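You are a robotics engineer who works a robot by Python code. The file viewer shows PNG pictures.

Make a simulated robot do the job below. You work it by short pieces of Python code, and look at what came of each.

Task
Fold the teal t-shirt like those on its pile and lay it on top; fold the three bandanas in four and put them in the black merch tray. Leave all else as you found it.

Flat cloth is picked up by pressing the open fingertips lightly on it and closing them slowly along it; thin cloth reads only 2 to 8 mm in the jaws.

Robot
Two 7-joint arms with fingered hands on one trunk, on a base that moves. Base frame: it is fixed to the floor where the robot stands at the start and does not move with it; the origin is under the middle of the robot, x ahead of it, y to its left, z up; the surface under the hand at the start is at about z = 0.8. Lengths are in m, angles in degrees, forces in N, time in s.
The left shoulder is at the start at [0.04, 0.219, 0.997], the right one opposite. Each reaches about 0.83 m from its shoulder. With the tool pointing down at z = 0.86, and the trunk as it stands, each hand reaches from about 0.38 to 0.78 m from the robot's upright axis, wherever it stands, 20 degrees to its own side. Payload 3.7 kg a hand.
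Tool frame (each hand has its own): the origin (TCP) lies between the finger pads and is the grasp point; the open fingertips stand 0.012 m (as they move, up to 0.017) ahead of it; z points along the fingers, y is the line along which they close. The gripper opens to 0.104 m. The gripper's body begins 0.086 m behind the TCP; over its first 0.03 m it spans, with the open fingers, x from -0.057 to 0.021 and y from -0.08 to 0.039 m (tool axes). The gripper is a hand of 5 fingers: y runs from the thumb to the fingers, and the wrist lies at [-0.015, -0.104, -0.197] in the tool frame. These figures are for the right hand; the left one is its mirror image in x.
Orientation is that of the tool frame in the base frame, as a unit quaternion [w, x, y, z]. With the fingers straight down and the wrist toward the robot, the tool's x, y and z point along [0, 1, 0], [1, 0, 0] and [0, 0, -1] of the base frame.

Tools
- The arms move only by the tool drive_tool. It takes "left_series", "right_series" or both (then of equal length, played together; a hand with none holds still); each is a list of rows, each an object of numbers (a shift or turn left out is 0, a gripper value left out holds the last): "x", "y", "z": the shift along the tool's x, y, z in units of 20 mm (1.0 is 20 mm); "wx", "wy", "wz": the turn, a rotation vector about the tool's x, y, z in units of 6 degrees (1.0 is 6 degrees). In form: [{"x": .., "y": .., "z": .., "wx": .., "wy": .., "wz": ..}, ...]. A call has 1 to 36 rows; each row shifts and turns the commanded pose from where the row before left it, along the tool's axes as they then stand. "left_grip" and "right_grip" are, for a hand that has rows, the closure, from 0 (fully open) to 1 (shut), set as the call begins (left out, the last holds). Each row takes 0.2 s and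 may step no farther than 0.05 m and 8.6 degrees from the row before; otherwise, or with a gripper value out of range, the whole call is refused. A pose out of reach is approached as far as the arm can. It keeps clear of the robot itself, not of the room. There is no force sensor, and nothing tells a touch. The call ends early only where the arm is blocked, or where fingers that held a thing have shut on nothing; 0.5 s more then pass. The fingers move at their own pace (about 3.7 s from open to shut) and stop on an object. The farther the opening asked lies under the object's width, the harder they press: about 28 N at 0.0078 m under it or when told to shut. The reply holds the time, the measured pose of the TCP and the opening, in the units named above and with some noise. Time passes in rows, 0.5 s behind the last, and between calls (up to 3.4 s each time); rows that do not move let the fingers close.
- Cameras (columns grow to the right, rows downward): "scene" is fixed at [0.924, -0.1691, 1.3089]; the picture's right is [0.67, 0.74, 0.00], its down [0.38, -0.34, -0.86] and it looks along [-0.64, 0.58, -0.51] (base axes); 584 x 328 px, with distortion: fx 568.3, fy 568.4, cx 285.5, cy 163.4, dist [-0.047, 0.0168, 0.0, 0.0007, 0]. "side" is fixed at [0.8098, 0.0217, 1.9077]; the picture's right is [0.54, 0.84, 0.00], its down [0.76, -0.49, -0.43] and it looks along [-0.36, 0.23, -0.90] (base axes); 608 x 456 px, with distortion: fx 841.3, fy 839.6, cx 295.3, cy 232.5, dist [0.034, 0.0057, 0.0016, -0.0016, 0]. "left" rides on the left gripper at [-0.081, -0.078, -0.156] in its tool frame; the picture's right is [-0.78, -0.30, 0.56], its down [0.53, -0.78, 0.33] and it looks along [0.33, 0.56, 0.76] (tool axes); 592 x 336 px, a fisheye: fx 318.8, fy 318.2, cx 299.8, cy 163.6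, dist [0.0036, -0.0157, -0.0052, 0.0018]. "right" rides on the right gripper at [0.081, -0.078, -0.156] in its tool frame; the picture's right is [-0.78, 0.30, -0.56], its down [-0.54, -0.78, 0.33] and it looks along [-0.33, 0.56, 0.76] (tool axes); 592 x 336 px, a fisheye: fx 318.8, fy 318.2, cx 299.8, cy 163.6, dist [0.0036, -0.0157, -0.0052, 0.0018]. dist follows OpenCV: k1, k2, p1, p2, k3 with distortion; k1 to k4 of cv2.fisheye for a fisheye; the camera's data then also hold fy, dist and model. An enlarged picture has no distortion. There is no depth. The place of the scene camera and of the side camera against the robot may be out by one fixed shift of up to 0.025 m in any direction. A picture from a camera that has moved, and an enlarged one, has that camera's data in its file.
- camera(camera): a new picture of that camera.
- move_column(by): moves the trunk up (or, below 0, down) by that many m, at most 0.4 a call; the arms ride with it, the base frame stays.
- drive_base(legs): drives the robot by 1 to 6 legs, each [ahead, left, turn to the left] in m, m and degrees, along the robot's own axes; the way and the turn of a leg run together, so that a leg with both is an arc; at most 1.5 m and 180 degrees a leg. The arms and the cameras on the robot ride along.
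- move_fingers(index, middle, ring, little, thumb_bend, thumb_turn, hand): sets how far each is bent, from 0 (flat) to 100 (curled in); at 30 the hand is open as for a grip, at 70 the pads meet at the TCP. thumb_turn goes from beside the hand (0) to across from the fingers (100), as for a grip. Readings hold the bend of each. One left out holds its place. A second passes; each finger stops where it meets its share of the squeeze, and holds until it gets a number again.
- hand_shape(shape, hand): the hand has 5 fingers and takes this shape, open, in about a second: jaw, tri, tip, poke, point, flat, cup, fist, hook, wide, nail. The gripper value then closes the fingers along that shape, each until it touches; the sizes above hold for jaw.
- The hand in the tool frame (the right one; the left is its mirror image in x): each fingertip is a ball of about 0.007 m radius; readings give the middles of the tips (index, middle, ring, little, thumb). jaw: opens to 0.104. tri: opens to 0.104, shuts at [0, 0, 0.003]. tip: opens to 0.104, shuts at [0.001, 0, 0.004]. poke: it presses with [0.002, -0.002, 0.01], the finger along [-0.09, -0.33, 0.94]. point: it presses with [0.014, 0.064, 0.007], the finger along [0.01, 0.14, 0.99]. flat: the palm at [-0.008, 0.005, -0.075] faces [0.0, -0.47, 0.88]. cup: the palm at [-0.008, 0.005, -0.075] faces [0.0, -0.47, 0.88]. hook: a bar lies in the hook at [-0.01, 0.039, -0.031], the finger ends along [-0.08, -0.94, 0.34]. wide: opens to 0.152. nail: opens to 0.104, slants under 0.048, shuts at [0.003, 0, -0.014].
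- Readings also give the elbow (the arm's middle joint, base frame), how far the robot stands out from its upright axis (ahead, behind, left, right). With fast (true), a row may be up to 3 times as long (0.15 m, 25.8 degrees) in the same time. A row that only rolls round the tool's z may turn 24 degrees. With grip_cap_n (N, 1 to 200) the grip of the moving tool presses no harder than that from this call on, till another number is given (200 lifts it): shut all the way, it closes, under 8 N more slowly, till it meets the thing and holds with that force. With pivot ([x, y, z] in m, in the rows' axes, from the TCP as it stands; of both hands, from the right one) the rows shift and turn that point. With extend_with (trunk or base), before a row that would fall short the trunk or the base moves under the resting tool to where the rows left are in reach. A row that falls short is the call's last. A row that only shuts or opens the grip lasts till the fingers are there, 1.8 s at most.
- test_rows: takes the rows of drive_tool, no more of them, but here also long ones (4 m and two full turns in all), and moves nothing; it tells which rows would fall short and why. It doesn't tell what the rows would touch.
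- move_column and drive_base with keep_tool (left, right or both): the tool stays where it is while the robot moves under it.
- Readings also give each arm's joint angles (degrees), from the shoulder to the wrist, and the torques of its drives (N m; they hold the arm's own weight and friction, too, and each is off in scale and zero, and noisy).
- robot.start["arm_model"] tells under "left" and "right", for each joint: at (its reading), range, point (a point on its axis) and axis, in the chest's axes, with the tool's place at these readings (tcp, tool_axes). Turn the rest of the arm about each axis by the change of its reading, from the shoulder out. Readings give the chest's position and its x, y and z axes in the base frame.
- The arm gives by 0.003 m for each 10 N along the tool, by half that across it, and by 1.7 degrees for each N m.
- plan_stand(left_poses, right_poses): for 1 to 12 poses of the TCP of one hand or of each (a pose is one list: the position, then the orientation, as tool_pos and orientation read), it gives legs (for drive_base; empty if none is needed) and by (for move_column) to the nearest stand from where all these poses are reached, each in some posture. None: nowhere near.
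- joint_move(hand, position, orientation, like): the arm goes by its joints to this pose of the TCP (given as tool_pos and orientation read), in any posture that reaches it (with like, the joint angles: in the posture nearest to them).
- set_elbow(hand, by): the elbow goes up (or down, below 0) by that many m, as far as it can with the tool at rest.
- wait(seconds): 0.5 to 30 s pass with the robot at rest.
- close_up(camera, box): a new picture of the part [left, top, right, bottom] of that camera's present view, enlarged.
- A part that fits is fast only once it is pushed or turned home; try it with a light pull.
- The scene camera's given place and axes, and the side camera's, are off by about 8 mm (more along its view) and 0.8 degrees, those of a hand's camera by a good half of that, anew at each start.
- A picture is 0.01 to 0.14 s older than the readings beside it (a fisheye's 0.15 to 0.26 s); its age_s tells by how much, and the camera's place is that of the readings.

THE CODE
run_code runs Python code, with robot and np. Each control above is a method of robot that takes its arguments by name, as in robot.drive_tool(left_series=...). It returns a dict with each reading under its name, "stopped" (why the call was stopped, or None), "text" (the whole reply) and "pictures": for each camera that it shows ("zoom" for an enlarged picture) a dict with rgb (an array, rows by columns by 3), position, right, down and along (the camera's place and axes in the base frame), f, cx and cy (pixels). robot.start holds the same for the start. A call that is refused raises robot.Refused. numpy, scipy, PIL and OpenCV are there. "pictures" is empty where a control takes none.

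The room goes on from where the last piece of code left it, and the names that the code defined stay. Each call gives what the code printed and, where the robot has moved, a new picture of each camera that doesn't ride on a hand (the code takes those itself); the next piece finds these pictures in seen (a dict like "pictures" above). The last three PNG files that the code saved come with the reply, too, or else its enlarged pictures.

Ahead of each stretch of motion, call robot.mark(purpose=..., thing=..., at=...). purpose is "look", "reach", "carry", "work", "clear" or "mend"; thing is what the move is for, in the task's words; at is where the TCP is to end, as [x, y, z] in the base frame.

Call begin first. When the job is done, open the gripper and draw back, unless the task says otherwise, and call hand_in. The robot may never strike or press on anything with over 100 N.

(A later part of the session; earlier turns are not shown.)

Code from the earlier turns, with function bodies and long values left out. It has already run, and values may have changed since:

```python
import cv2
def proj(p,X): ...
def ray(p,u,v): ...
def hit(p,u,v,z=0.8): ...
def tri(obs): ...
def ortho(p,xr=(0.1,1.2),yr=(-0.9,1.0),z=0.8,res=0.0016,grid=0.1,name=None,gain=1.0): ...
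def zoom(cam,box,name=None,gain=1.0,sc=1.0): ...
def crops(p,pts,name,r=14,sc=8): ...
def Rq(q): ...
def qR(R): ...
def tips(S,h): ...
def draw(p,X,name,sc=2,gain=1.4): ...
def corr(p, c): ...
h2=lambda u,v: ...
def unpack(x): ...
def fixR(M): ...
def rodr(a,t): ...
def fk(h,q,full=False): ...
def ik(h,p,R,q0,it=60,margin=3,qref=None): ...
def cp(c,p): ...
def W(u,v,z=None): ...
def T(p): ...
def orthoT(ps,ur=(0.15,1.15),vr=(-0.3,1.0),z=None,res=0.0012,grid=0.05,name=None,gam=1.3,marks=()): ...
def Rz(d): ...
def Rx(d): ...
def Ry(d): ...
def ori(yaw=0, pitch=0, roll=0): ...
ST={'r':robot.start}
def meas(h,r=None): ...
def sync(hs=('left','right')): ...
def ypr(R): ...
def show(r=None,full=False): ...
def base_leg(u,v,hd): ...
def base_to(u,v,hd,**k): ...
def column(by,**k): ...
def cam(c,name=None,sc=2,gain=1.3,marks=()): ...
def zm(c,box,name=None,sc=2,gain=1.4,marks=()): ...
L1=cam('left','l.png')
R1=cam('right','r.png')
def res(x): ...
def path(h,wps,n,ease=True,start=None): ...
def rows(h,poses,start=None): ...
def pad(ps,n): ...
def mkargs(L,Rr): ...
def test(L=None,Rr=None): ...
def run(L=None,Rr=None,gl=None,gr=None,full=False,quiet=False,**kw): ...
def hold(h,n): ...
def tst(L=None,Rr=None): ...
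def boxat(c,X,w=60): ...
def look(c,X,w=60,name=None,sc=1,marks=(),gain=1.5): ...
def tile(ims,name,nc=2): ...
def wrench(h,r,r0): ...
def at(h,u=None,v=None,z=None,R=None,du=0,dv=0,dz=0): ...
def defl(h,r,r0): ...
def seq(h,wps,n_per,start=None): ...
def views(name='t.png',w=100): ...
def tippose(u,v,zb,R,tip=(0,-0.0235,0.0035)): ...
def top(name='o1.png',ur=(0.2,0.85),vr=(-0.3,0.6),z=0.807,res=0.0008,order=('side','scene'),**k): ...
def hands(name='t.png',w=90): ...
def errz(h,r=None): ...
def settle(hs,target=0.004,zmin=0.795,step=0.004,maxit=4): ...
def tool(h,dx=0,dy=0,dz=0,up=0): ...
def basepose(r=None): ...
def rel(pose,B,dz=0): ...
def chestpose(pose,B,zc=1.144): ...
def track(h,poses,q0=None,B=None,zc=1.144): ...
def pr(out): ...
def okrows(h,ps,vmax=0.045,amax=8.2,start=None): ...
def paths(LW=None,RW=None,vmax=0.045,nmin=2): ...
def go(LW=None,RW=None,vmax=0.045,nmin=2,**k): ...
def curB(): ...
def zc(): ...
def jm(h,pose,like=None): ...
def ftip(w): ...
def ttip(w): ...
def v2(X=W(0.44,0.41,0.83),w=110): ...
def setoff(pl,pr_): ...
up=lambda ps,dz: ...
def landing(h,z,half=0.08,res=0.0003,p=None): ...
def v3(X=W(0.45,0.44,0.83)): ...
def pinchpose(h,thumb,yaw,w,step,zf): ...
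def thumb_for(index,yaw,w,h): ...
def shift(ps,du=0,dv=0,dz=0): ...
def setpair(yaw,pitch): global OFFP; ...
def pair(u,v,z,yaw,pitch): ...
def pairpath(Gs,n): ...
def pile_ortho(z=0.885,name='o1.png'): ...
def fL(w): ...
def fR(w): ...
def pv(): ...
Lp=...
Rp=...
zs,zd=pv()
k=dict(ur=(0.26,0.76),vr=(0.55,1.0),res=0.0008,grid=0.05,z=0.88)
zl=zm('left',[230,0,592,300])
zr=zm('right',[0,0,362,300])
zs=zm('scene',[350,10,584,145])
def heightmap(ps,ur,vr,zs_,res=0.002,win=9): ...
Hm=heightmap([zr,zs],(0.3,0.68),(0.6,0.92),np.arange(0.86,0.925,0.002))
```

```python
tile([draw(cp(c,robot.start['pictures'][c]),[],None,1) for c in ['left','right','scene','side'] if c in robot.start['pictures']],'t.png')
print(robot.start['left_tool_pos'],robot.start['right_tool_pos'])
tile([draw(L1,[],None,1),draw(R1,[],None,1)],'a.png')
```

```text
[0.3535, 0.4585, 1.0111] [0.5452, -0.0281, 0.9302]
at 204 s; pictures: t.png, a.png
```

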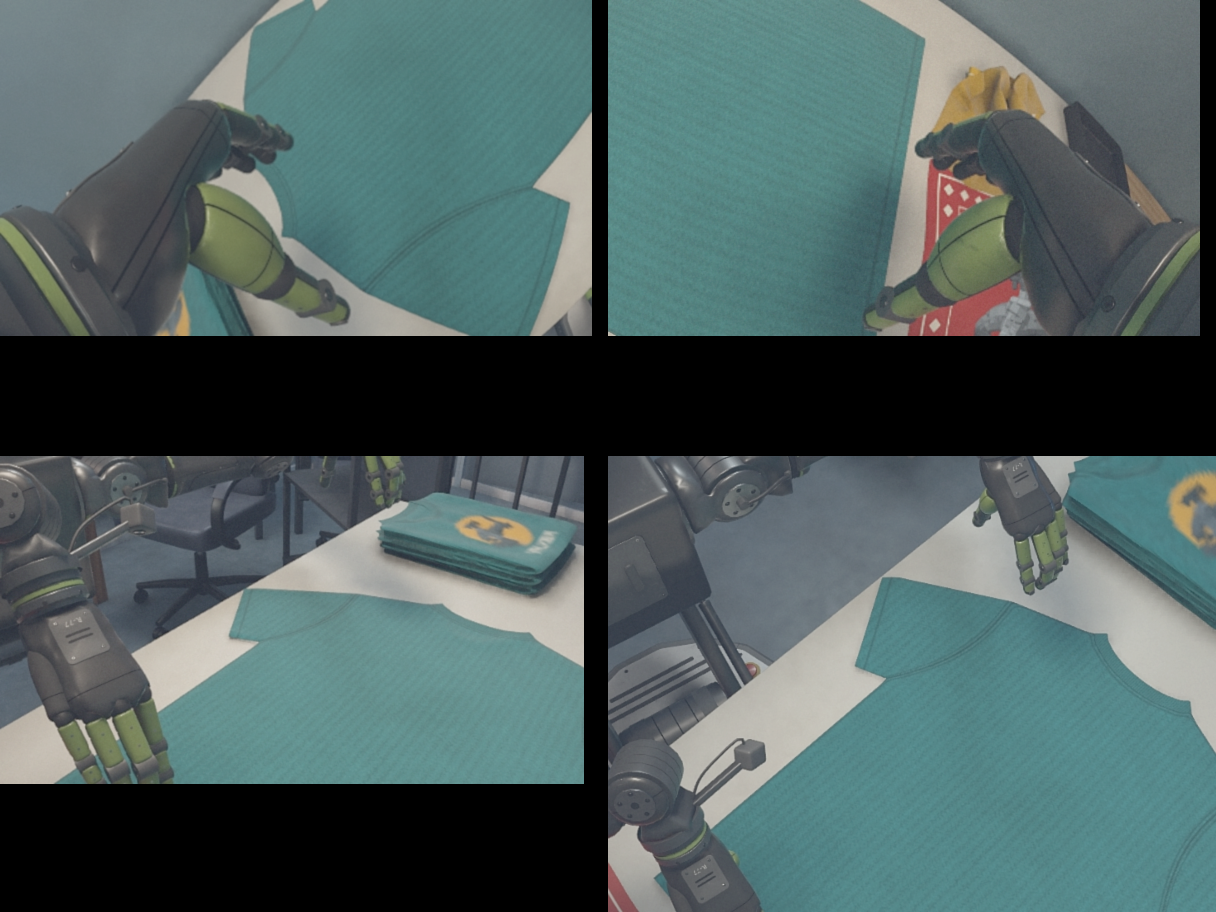

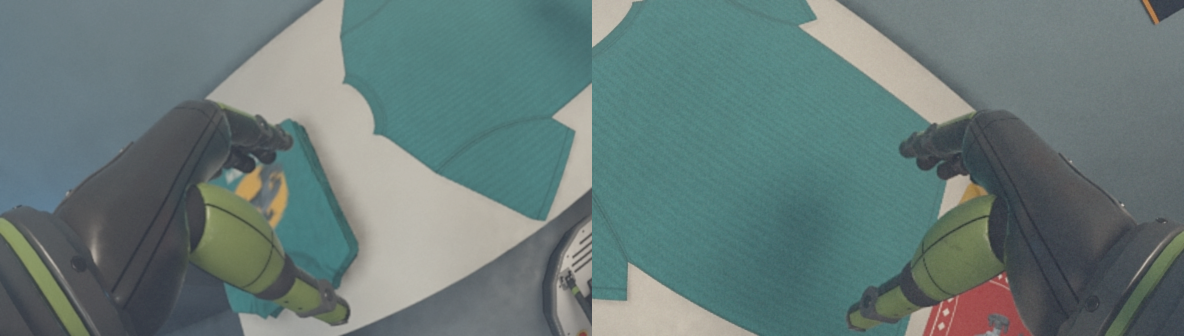

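```python
robot.mark(purpose='work',thing='teal t-shirt on its pile (pat flat)',at=list(W(0.585,0.825,0.89)))
base_to(-0.015,0.46,14.6)
go([at('left',0.582,0.826,0.93,ori(-6)),at('left',0.582,0.826,0.889,ori(-6))],None,vmax=0.025)
a1=look('scene',W(0.55,0.78,0.88),110)[1]
robot.mark(purpose='clear',thing='teal t-shirt',at=list(W(0.47,0.72,1.08)))
go([at('left',z=0.96),at('left',0.47,0.72,1.08,ori(-25))],[at('right',0.50,0.36,1.08,ori(25))],gl=0.5,gr=0.5)
a2=look('scene',W(0.55,0.78,0.88),110)[1]
tile([a1,a2,draw(cam('left'),[],None,1),draw(cam('right'),[],None,1)],'t.png')
```

```text
t 206.9 stop None base uv [-0.0121  0.4567] hd 14.3 chest z 1.1459
  left [0.5733 0.8232 0.9855] [-6.4 -0.   0. ] w 0.0552 tipz [0.9743 0.9753 0.9785 0.9906 0.9752] err [0. 0. 0.]
  right [0.5727 0.599  0.9854] [5.8 0.1 0.1] w 0.0547 tipz [0.9744 0.9742 0.9783 0.9912 0.9749] err [0. 0. 0.]
t 208.3 stop None base uv [-0.0121  0.4567] hd 14.3 chest z 1.1451
  left [0.5819 0.8264 0.8904] [-5.9 -0.  -0.2] w 0.0552 tipz [0.8792 0.8802 0.8833 0.8954 0.8798] err [-0.1  0.4  1.4]
  right [0.5725 0.5987 0.9858] [ 5.7  0.2 -0. ] w 0.0547 tipz [0.9748 0.9747 0.9788 0.9917 0.9753] err [-0.2 -0.4  0.4]
t 209.8 stop stopped in row 4 (left hand): the held thing left the tool; the commanded pose is now the measured one base uv [-0.0121  0.4567] hd 14.3 chest z 1.1442
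  left [0.5782 0.8226 0.9867] [-8.9 -0.1 -0.2] w 0.0506 tipz [0.9758 0.9757 0.9793 0.9915 0.9768] err [108.2 102.6 -93.3]
  right [0.5476 0.5155 1.0179] [12.5  0.1 -0.4] w 0.0522 tipz [1.0073 1.0075 1.0111 1.0227 1.0073] err [ 47.6 155.5 -62.1]
time: 209.8
left_tool_pos: [0.4106, 0.9178, 0.9867]
left_orientation: [0.001, 0.694, 0.72, -0.002]
left_width: 0.0506
left_shape: jaw
left_bend: [50.0, 50.0, 50.0, 50.0, 51.0, 100.0]
left_fingertips: [[-0.0056, 0.0329, 0.0039], [0.0109, 0.0329, 0.0039], [0.0278, 0.0332, 0.0002], [0.0427, 0.0361, -0.012], [-0.0004, -0.0333, 0.003]]
left_joint angles: [94.5, 35.3, -90.0, 65.5, 87.5, -57.1, 8.1]
left_joint torques: [16.84, -0.27, 6.44, -0.54, -0.25, 0.75, -0.02]
left_elbow: [0.01, 0.9311, 1.166]
right_tool_pos: [0.4392, 0.6105, 1.0179]
right_orientation: [0.003, 0.548, 0.836, -0.001]
right_width:
at 210 s; pictures: scene, side, t.png
```

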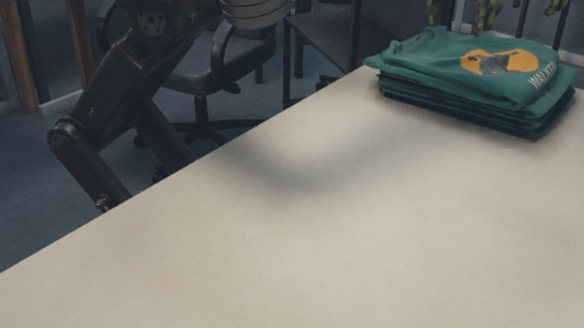

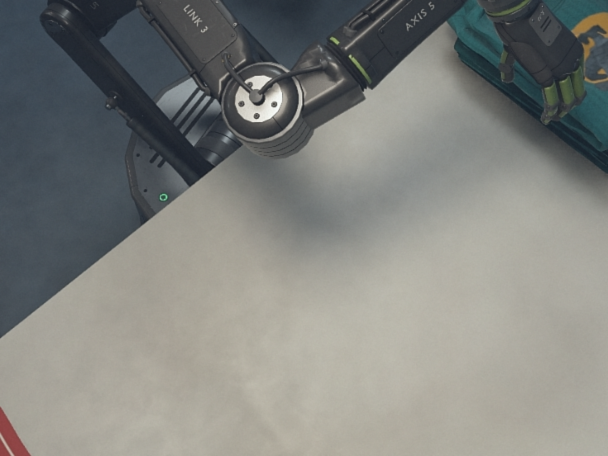

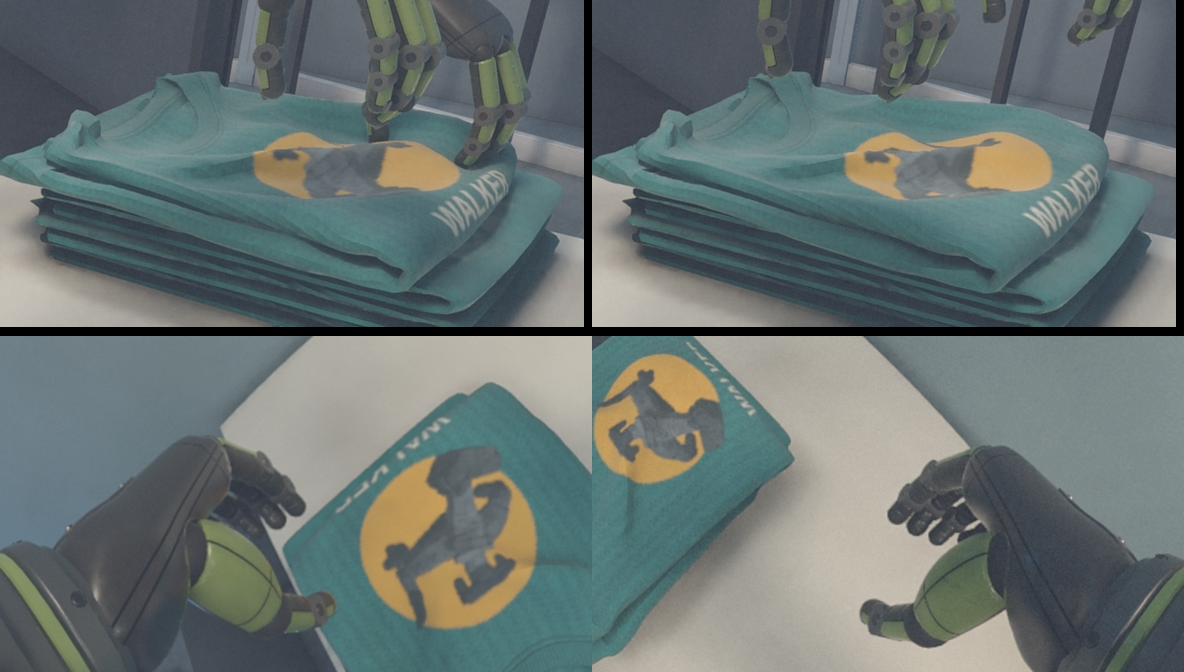

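```python
sync()
robot.mark(purpose='clear',thing='teal t-shirt',at=list(W(0.42,0.70,1.13)))
go([at('left',0.42,0.70,1.13,ori(-40))],[at('right',0.50,0.27,1.13,ori(10))])
pl_=cam('left','a.png'); pr_=cam('right','b.png')
```

```text
t 212.6 stop None base uv [-0.0121  0.4567] hd 14.3 chest z 1.1435
  left [0.4193 0.6983 1.13  ] [-40.1  -0.4  -0. ] w 0.0508 tipz [1.1189 1.1189 1.1225 1.1347 1.1202] err [-0.7 -1.7 -0. ]
  right [0.4995 0.2689 1.1296] [ 9.9 -0.1  0.1] w 0.0522 tipz [1.119  1.119  1.1225 1.134  1.1191] err [-0.5 -1.1 -0.4]
at 213 s; pictures: scene, side, a.png, b.png
```

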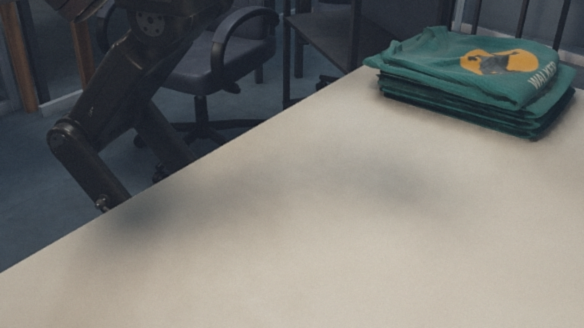

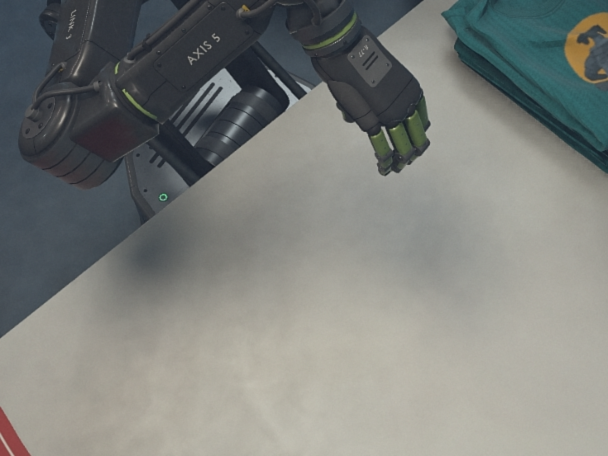

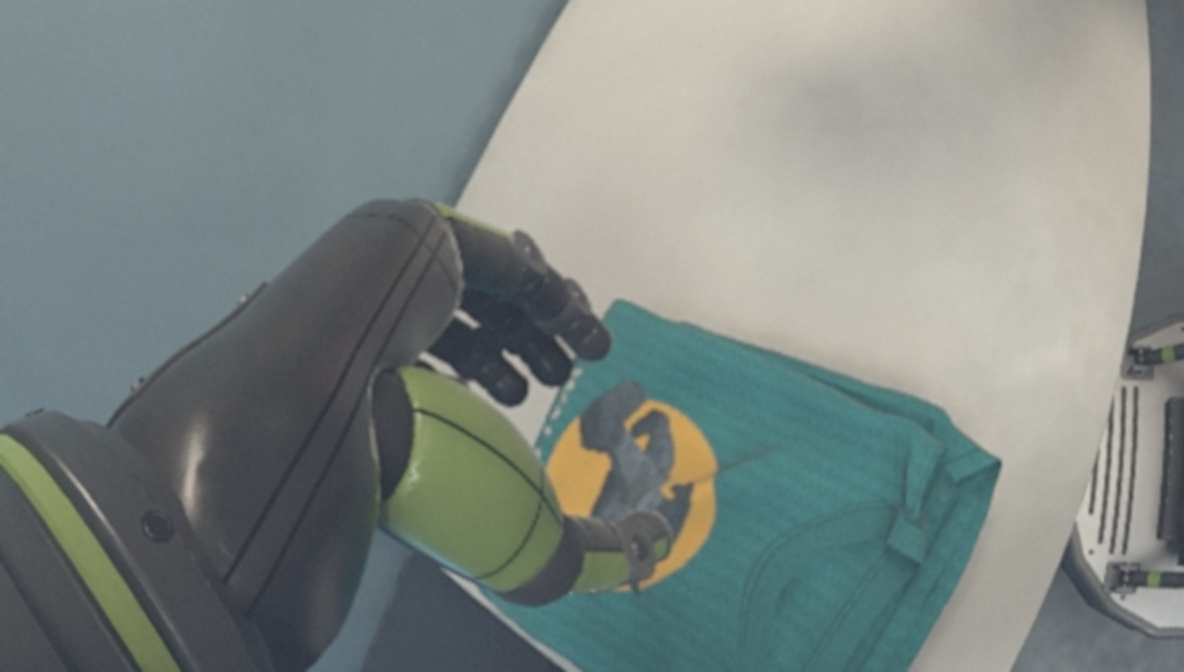

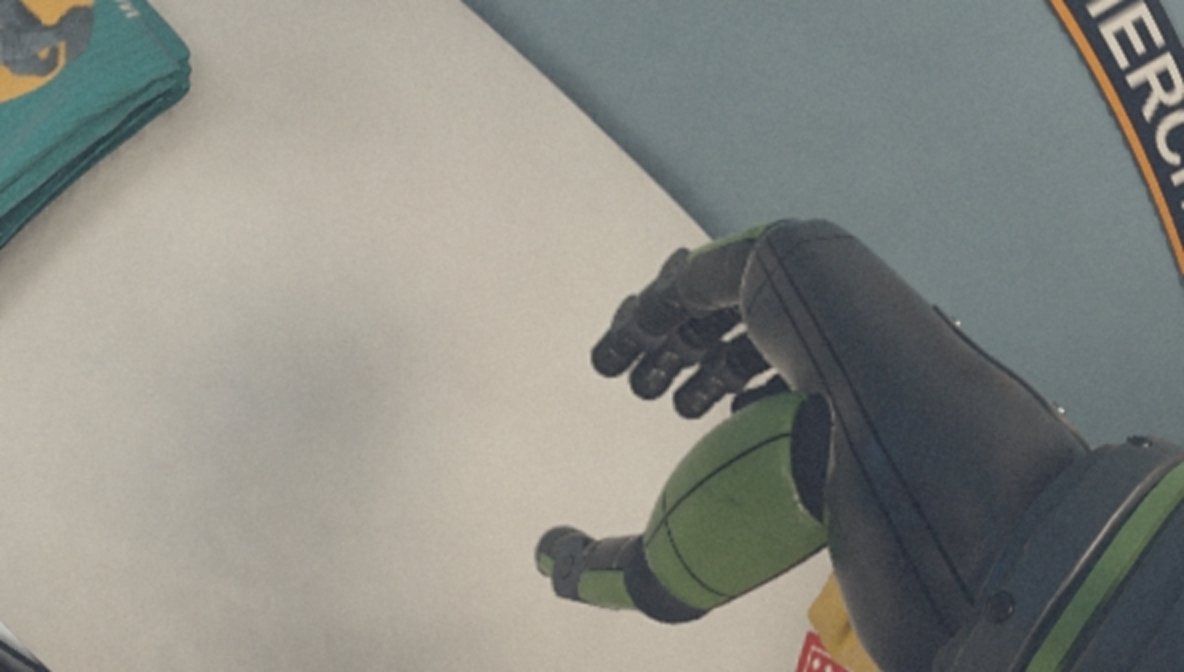

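```python
robot.mark(purpose='reach',thing='red bandana',at=list(W(0.37,-0.38,1.13)))
base_to(-0.08,-0.07,0)
pl_=cam('left','a.png'); pr_=cam('right','b.png')
orthoT([pr_,pl_],(0.1,1.1),(-1.0,0.2),z=0.803,res=0.0012,name='o1.png');
```

```text
t 216.3 stop None base uv [-0.0882 -0.0552] hd -1.1 chest z 1.1435
  left [0.3937 0.055  1.1302] [-55.7  -0.2   0.3] w 0.0508 tipz [1.1191 1.1192 1.123  1.1353 1.1203] err [0. 0. 0.]
  right [ 0.355 -0.38   1.13 ] [-5.8 -0.1  0.1] w 0.0522 tipz [1.1194 1.1194 1.1229 1.1344 1.1195] err [0. 0. 0.]
at 216 s; pictures: scene, side, a.png, b.png, o1.png
```

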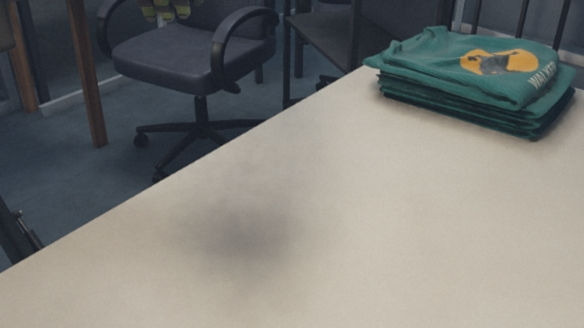

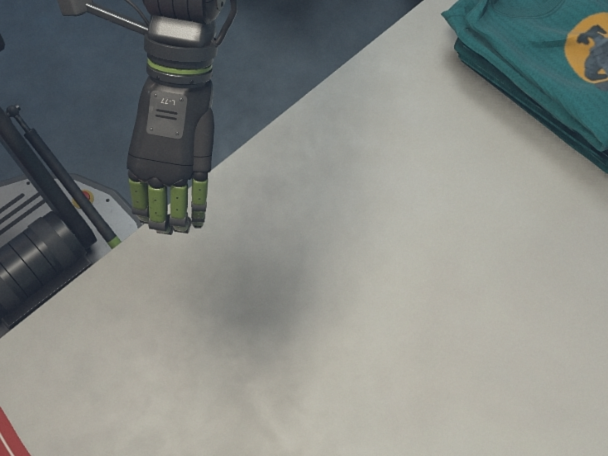

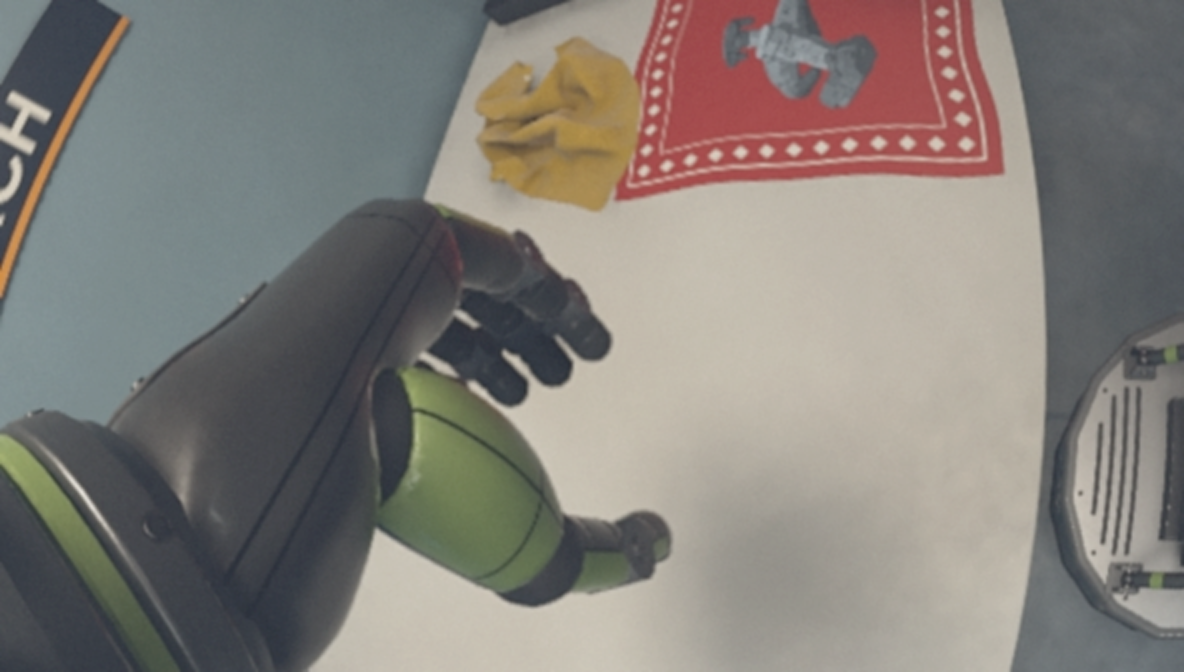

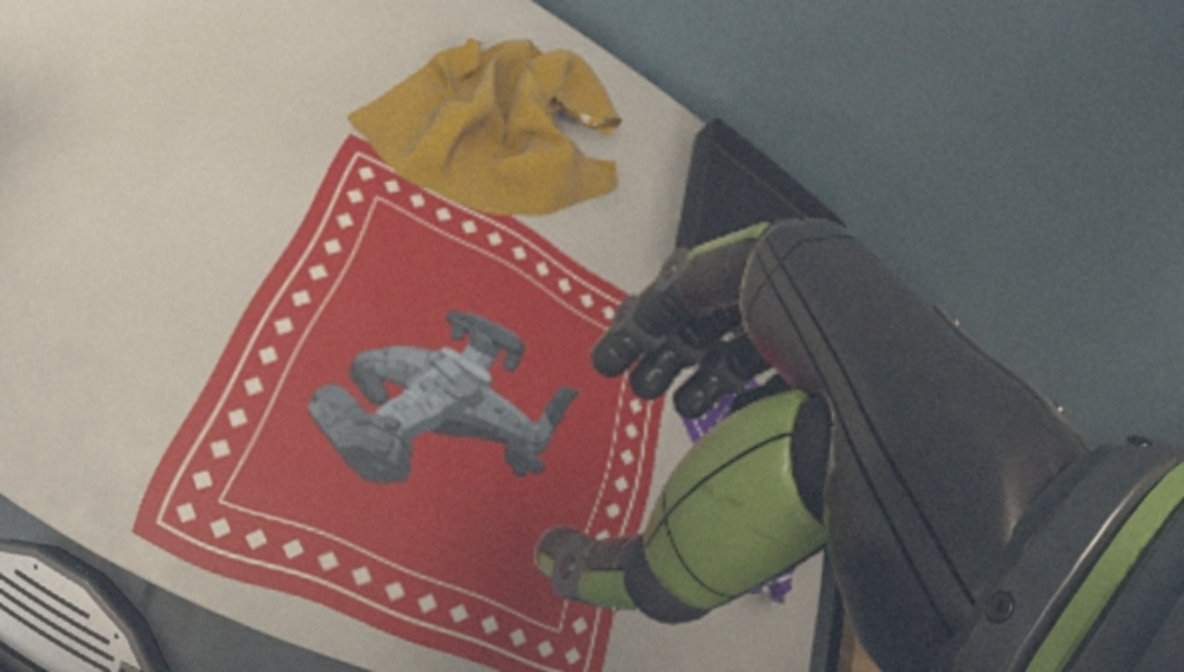

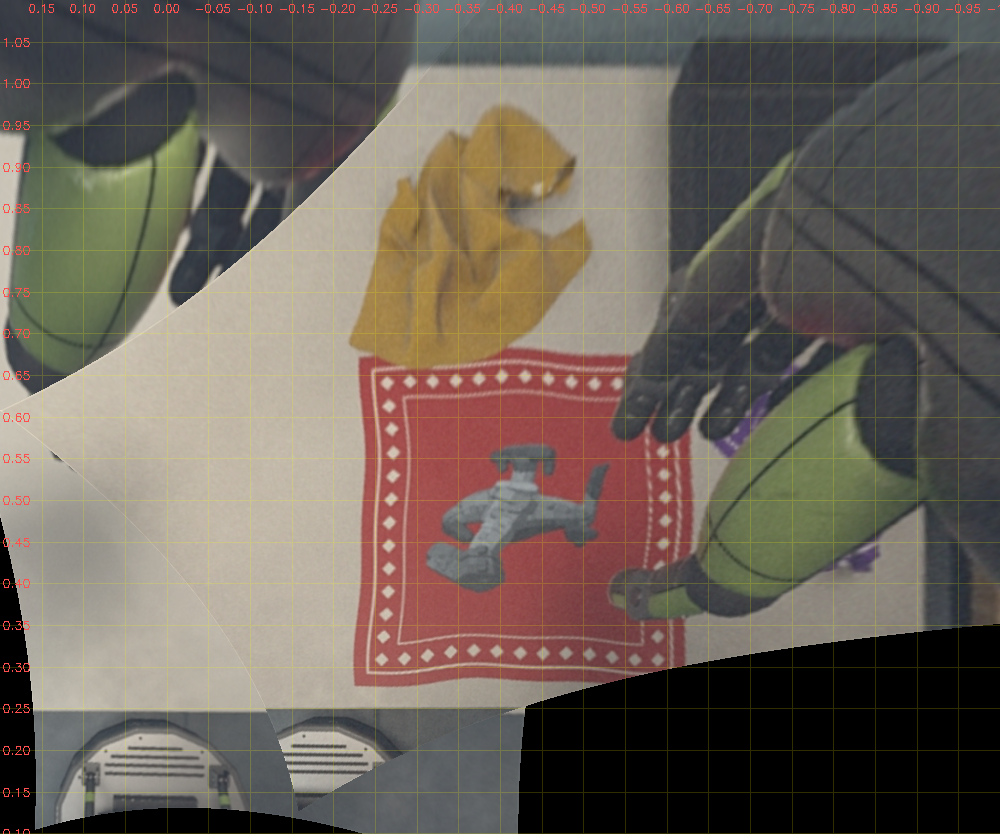

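```python
PR0=(pl_,pr_)
robot.mark(purpose='reach',thing='red bandana',at=list(W(0.476,-0.60,0.9)))
base_to(-0.08,-0.40,0)
pl_=cam('left','a.png'); pr_=cam('right','b.png'); PR1=(pl_,pr_)
orthoT([pl_],(0.1,1.1),(-1.2,-0.1),z=0.803,res=0.0012,name='o1.png');
```

```text
t 219.2 stop None base uv [-0.0802 -0.409 ] hd -0.1 chest z 1.1435
  left [ 0.3997 -0.2895  1.1301] [-54.9  -0.2   0.3] w 0.0508 tipz [1.119  1.1191 1.1229 1.1352 1.1202] err [0. 0. 0.]
  right [ 0.3669 -0.7251  1.1294] [-5.  -0.1  0.2] w 0.0522 tipz [1.1188 1.1188 1.1222 1.1337 1.1189] err [0. 0. 0.]
at 219 s; pictures: scene, side, a.png, b.png, o1.png
```

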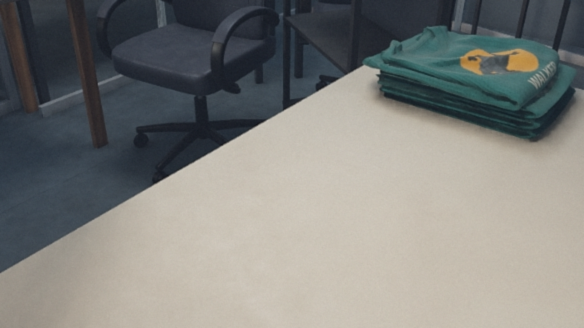

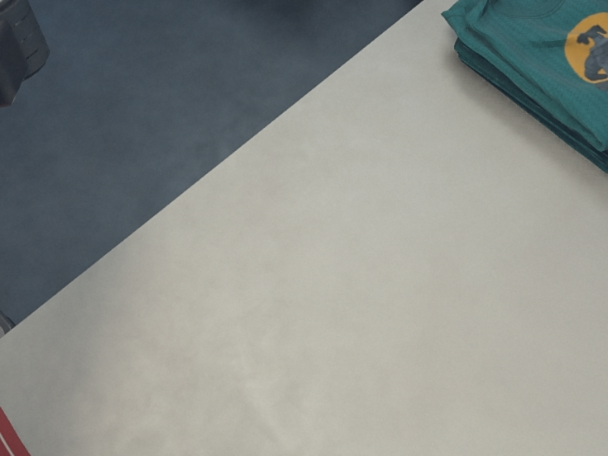

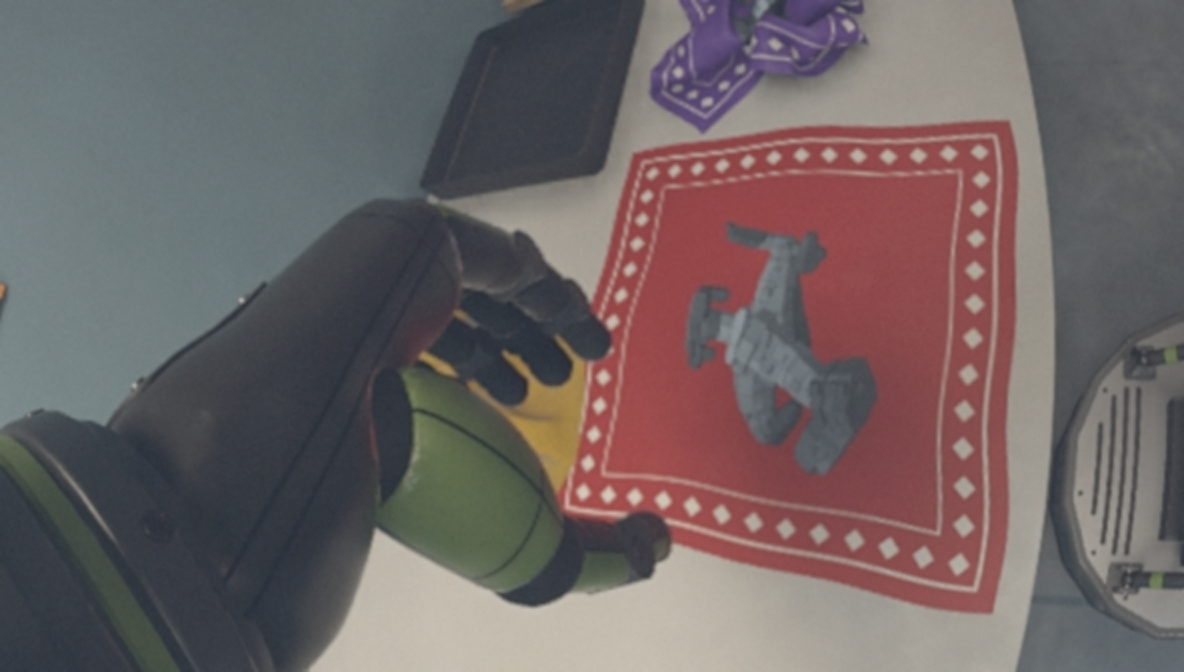

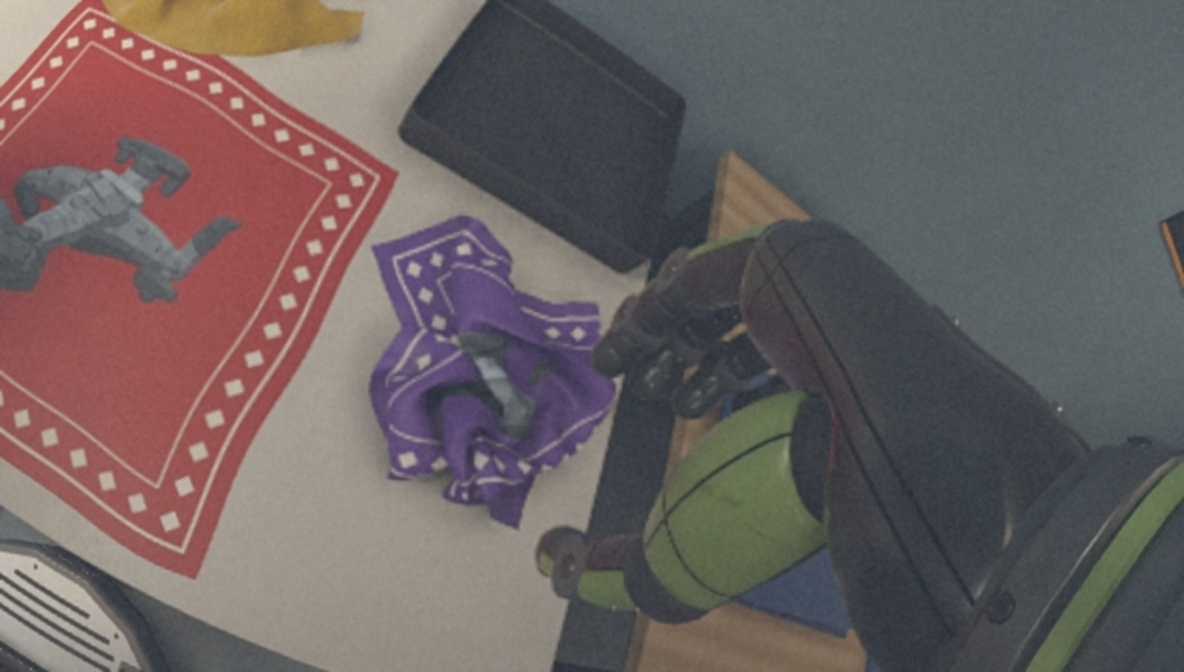

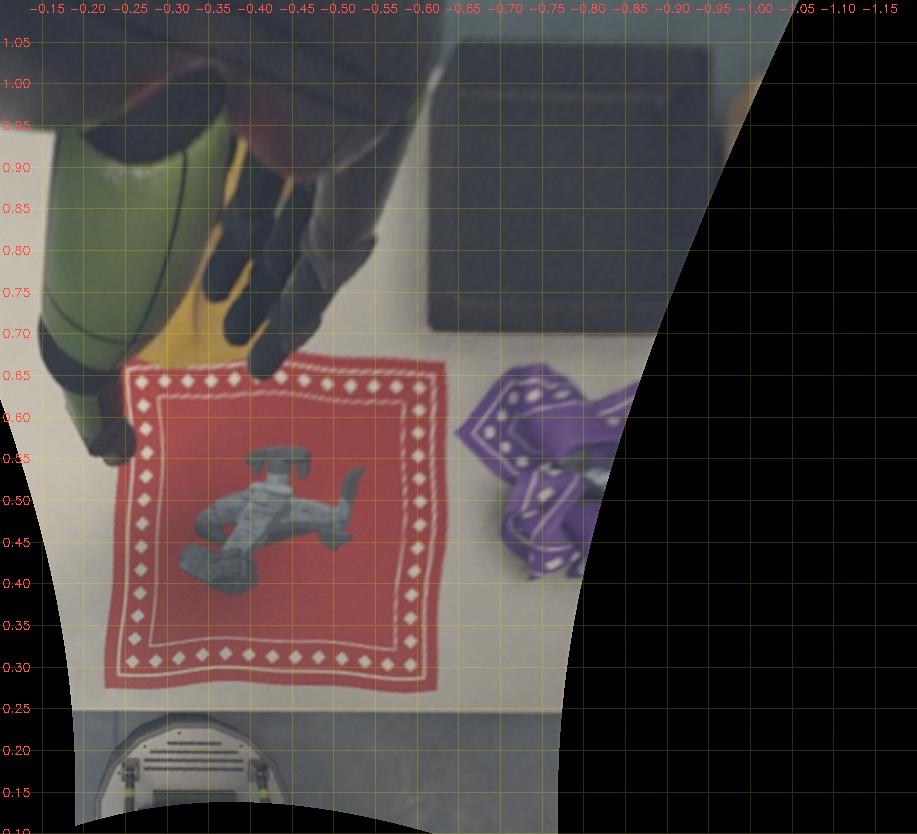

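```python
ZT_l=zm('left',[190,0,370,102],'a.png',gain=2.2); ZT_r=zm('right',[170,0,420,142],'b.png',gain=2.2)
ZP_r=zm('right',[120,100,400,270],None); ZP_l=zm('left',[310,0,450,80],None)
orthoT([pr_],(0.1,1.1),(-1.3,-0.3),z=0.803,res=0.0012,name='o1.png');
```

```text
at 219 s; pictures: a.png, b.png, o1.png
```

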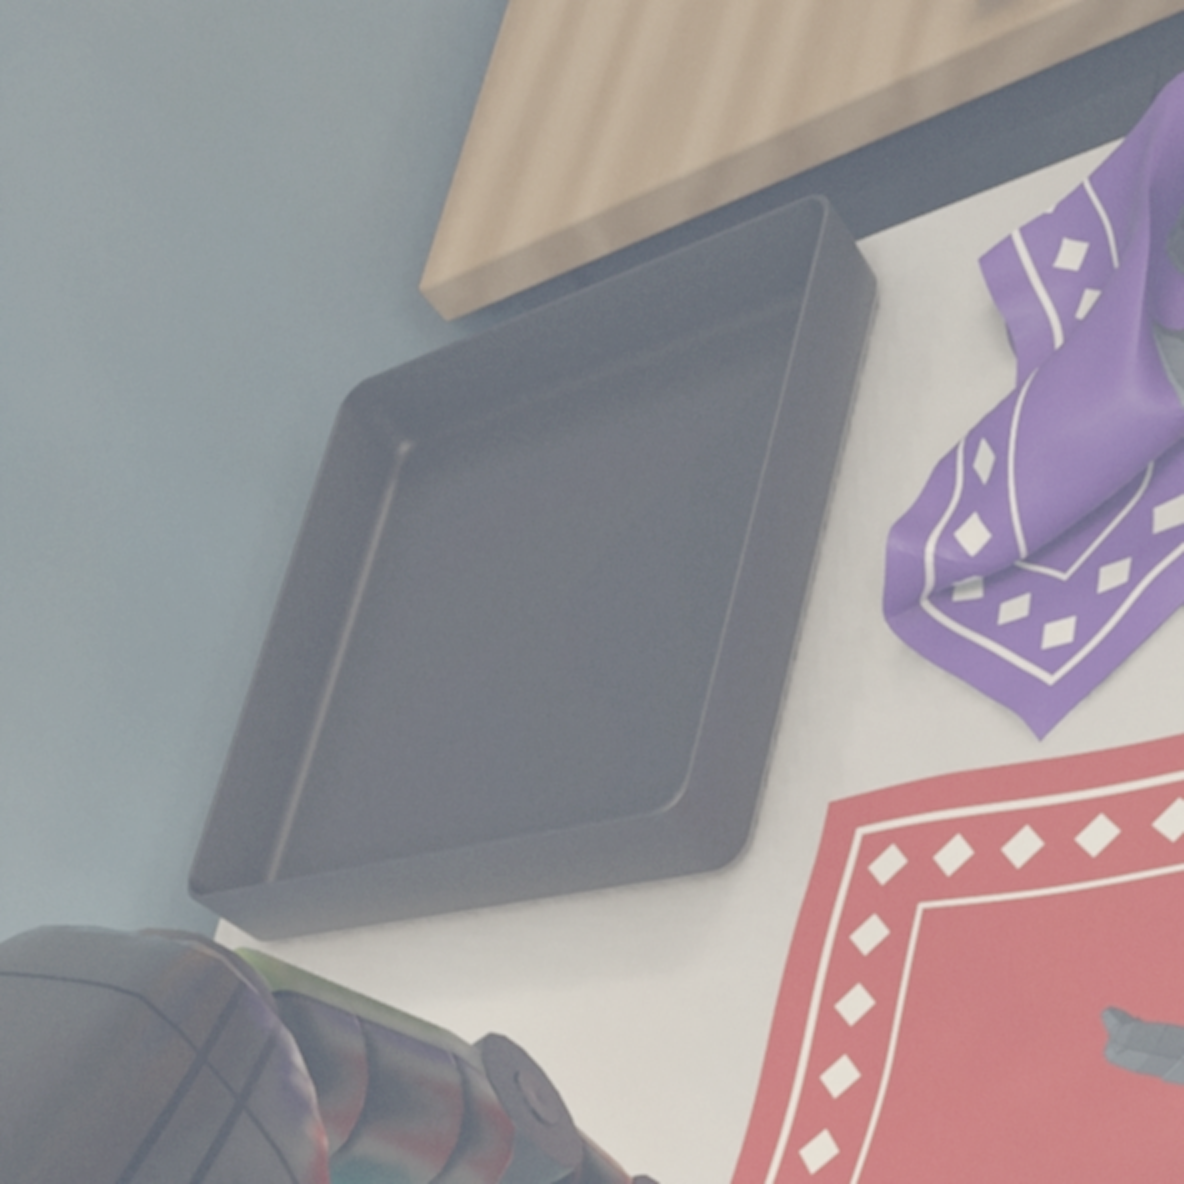

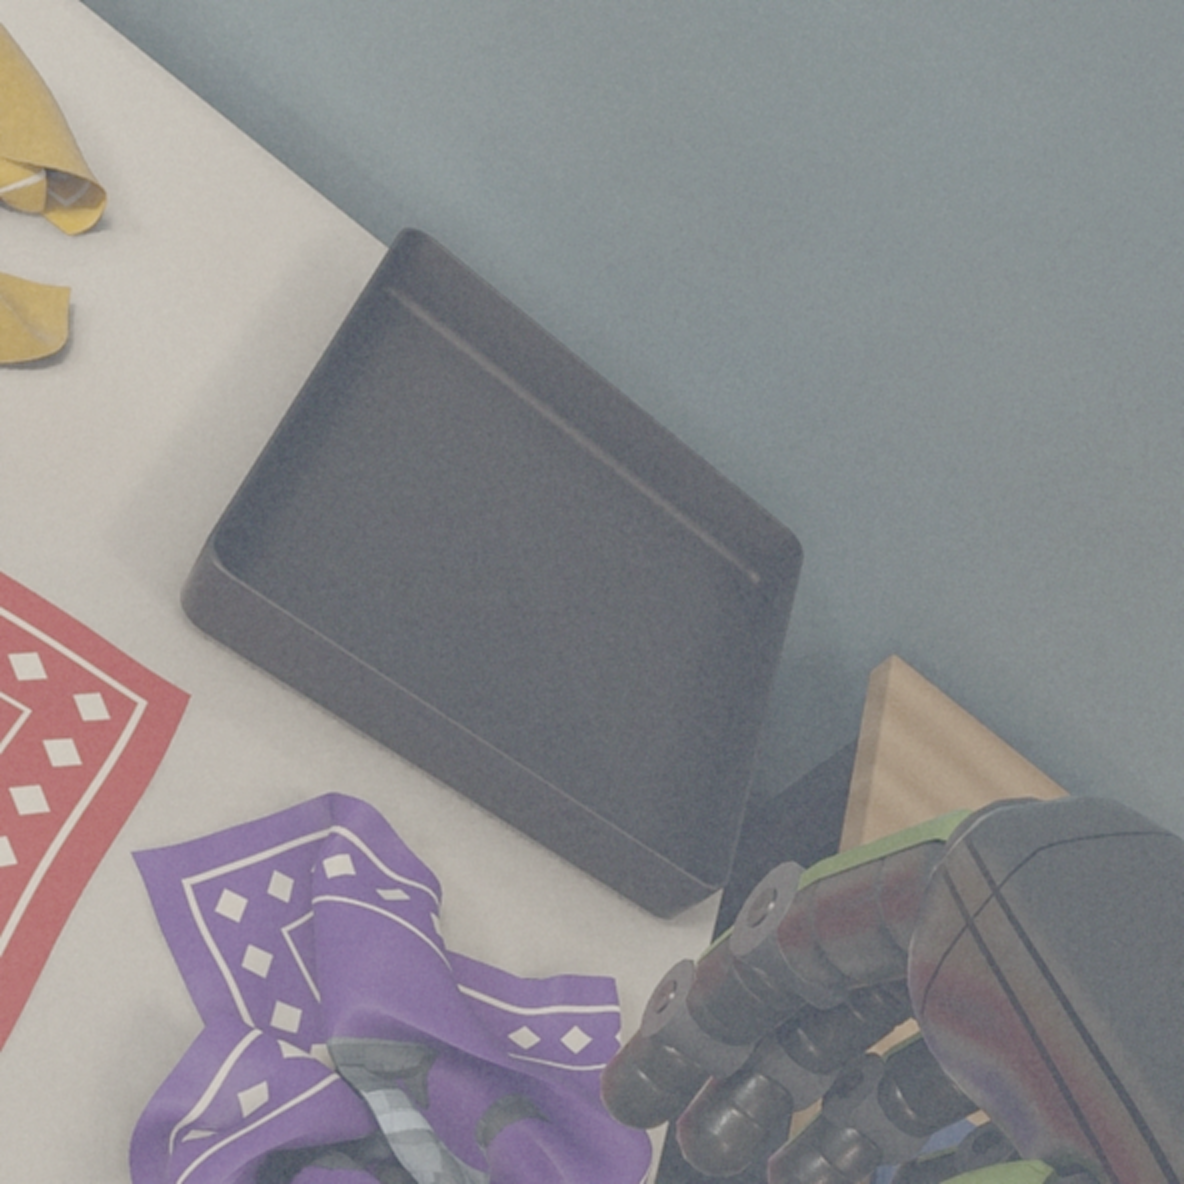

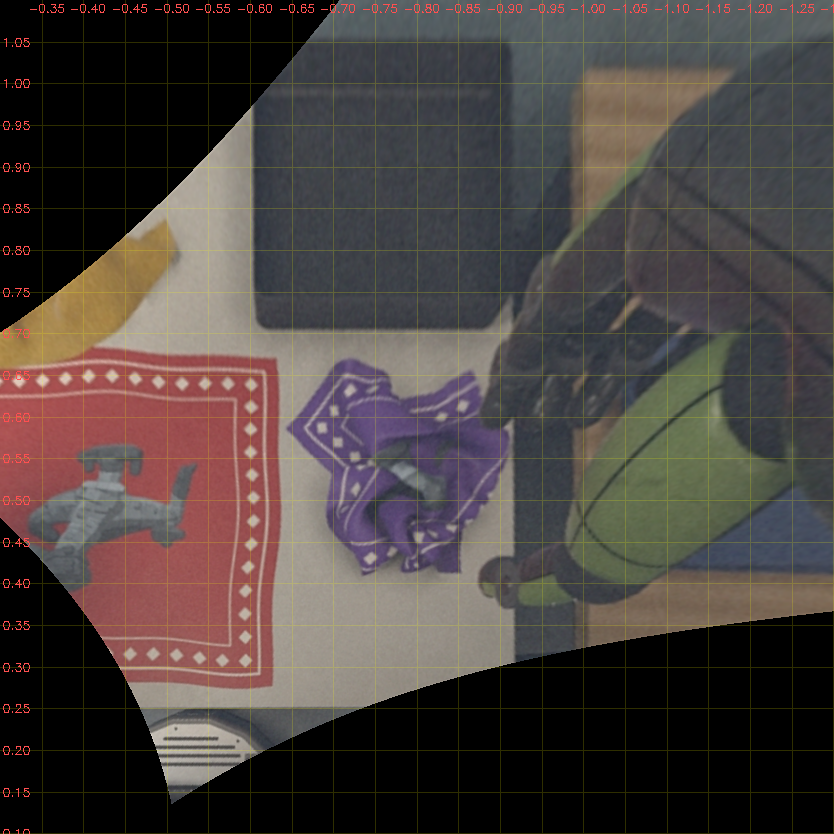

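```python
def tr2(*obs):
    X,e=tri([(p,*h2(a,b)) for p,a,b in obs]); return np.round(T(X),4),e
for nm,a,b in [('near-left rim',(680,802),(217,556)),('near-right rim',(822,197),(718,886)),('far-right rim',(350,388),(801,545)),('far-left rim',(191,888),(410,229)),('red far-right',(830,802),(190,695)),('purple A',(1041,740),(133,852)),('purple B',(979,260),(614,978))]:
    print(nm,tr2((ZT_l,*a),(ZT_r,*b)))
for nm,p,a in [('bottom near-left',ZT_l,(742,860)),('bottom near-right',ZT_l,(877,285)),('bottom far-left',ZT_l,(262,938)),('floor far-right',ZT_l,(405,445)),('r bottom near-left',ZT_r,(184,610)),('r bottom near-right',ZT_r,(668,918))]:
    print(nm,np.round(T(hit(p,*h2(*a),0.80)),3))
for nm,p,pts_ in [('L',pl_,[(640,153),(1009,121),(993,612),(563,515)]),('R',pr_,[(398,173),(196,577)])]:
    print(nm,[np.round(T(hit(p,*h2(*a),0.802)),4)[:2] for a in pts_])
print([np.round(T(hit(PR0[1],*h2(*a),0.802)),4)[:2] for a in [(350,134),(133,531)]])
print([np.round(T(hit(PR0[0],*h2(*a),0.802)),4)[:2] for a in [(616,199),(1003,175)]])
```

```text
near-left rim (array([ 0.704 , -0.6146,  0.8447]), [0.0036, 0.0036])
near-right rim (array([ 0.699 , -0.885 ,  0.8489]), [0.0036, 0.0036])
far-right rim (array([ 0.967 , -0.8835,  0.852 ]), [0.0024, 0.0024])
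far-left rim (array([ 0.967 , -0.6108,  0.854 ]), [0.0007, 0.0007])
red far-right (array([ 0.6667, -0.6324,  0.8037]), [0.0024, 0.0024])
purple A (array([ 0.584 , -0.6437,  0.8014]), [0.003, 0.003])
purple B (array([ 0.6401, -0.8588,  0.8179]), [0.0039, 0.0039])
bottom near-left [ 0.702 -0.615  0.8  ]
bottom near-right [ 0.698 -0.885  0.8  ]
bottom far-left [ 0.982 -0.616  0.8  ]
floor far-right [ 0.982 -0.897  0.8  ]
r bottom near-left [ 0.712 -0.612  0.8  ]
r bottom near-right [ 0.71  -0.889  0.8  ]
L [array([ 0.6568, -0.6325]), array([ 0.2719, -0.6236]), array([ 0.2741, -0.2265]), array([ 0.6598, -0.2438])]
R [array([ 0.6702, -0.6309]), array([ 0.2793, -0.6265])]
[array([ 0.672 , -0.2307]), array([ 0.2785, -0.2259])]
[array([ 0.6669, -0.2366]), array([ 0.2735, -0.2228])]
at 219 s; pictures: none, as the robot has not moved
```

```python
r=ST['r']; print({k:v for k,v in r.items() if k not in('text','pictures') and not k.startswith(('left','right'))})
ps_=cam('scene')
B=(-0.0121,0.4567,14.3); ah=np.array([np.cos(np.radians(B[2])),np.sin(np.radians(B[2])),0]); lf=np.array([-ah[1],ah[0],0])
for nm,px,off in [('hip hub',(160,20),-0.09),('hip front',(200,30),0.06),('hip front',(200,30),-0.06),('hip low',(178,58),0.06),('knee',(62,130),-0.09)]:
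    o,d=ray(ps_,*px); o=T(o)-[B[0],B[1],0]; d=T(d); t=(off-o@lf)/(d@lf); X=o+t*d; print(nm,off,'ahead',round(X@ah,3),'z',round(X[2],3))
for B in [(0.07,-0.58,-10),(0.10,-0.56,-10),(0.10,-0.60,-8),(0.12,-0.58,-10),(0.12,-0.52,-14)]:
  for pit in (45,60):
    print(B,pit)
    for h,v,yw in (('left',-0.67,-20),('right',-0.83,0)):
        pr(track(h,[(W(0.6,v+0.1,1.1),ori(yw,20)),(W(0.86,v,1.08),ori(yw,pit)),(W(0.90,v,1.02),ori(yw,pit)),(W(0.92,v,1.0),ori(yw,pit)),(W(0.84,v,0.93),ori(yw,35)),(W(0.76,v,0.87),ori(yw,20))],B=B))
```

```text
{'stopped': None, 'time': 219.2, 'trunk travel left (down, up)': [-0.381, 0.09], 'robot x, y, heading': [-0.0007, -0.4168, 10.9], 'stands out': [0.55, 0.36, 0.5, 0.58], 'chest position': [0.0004, -0.4158, 1.1435], 'chest axes': [[0.9827, 0.1852, -0.0019], [-0.1852, 0.9827, 0.0014], [0.0022, -0.001, 1.0]]}
hip hub -0.09 ahead 0.003 z 0.957
hip front 0.06 ahead -0.002 z 0.892
hip front -0.06 ahead 0.073 z 0.938
hip low 0.06 ahead -0.066 z 0.817
knee -0.09 ahead -0.317 z 0.649
(0.07, -0.58, -10) 45
    m25(j4) | m37(j2) | m26(j2) | X42(j4) | X931(j2) | X1180(j1)
    m33(j6) | m38(j2) | X9(j4) | X31(j4) | m35(j2) | m45(j2)
(0.07, -0.58, -10) 60
    m25(j4) | m37(j2) | m25(j2) | X17(j4) | m34(j2) | m39(j2)
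    m33(j6) | m37(j2) | X10(j4) | X56(j4) | X928(j6) | m16(j5)
(0.1, -0.56, -10) 45
    m21(j4) | m37(j2) | m30(j2) | m24(j2) | m35(j2) | m38(j2)
    m26(j4) | m46(j2) | m34(j4) | X3(j4) | m46(j2) | m55(j2)
(0.1, -0.56, -10) 60
    m21(j4) | m38(j2) | m30(j2) | m23(j2) | m35(j2) | m38(j2)
    m26(j4) | m45(j2) | m25(j2) | X4(j4) | X836(j6) | X30(j2)
(0.1, -0.6, -8) 45
    m19(j4) | m41(j2) | m34(j2) | m28(j2) | m39(j2) | m42(j2)
    m26(j4) | m47(j2) | m37(j2) | m23(j4) | m45(j2) | m53(j2)
(0.1, -0.6, -8) 60
    m19(j4) | m41(j2) | m33(j2) | m26(j2) | m39(j2) | m42(j2)
    m26(j4) | m47(j2) | m34(j2) | m22(j4) | m46(j2) | m54(j2)
(0.12, -0.58, -10) 45
    m15(j4) | m43(j2) | m37(j2) | m33(j2) | m41(j2) | m43(j2)
    m23(j4) | m49(j2) | m39(j2) | m33(j2) | m47(j2) | m55(j2)
(0.12, -0.58, -10) 60
    m15(j4) | m44(j2) | m37(j2) | m32(j2) | m41(j2) | m43(j2)
    m23(j4) | m49(j2) | m37(j2) | m29(j2) | m48(j2) | m56(j2)
(0.12, -0.52, -14) 45
    m18(j4) | m39(j2) | m34(j2) | m29(j2) | m37(j2) | m38(j2)
    m25(j4) | m46(j2) | m33(j4) | X4(j4) | m46(j2) | m48(j3)
(0.12, -0.52, -14) 60
    m18(j4) | m40(j2) | m34(j2) | m29(j2) | m37(j2) | m38(j2)
    m25(j4) | m44(j2) | m26(j2) | X5(j4) | m36(j3) | m30(j3)
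at 219 s; pictures: none, as the robot has not moved
```

```python
robot.mark(purpose='look',thing='floor and table leg below the black merch tray',at=list(W(0.27,-0.28,1.02)))
go([at('left',0.27,-0.28,1.02,ori(-55))],[at('right',0.44,-0.64,1.0,ori(0))])
pl_=cam('left','a.png',gain=1.8); z_=zm('left',[400,0,592,150],'b.png',gain=2.2)
```

```text
t 221.3 stop None base uv [-0.0802 -0.409 ] hd -0.1 chest z 1.1442
  left [ 0.2703 -0.278   1.0192] [-54.8   0.1  -0.2] w 0.0508 tipz [1.0083 1.0083 1.012  1.0241 1.0092] err [ 0.3  2.  -0.8]
  right [ 0.4397 -0.6382  1.0003] [ 0.1 -0.2 -0.1] w 0.0522 tipz [0.9896 0.9897 0.9933 1.0048 0.9899] err [-0.3  1.8  0.3]
at 221 s; pictures: scene, side, a.png, b.png
```

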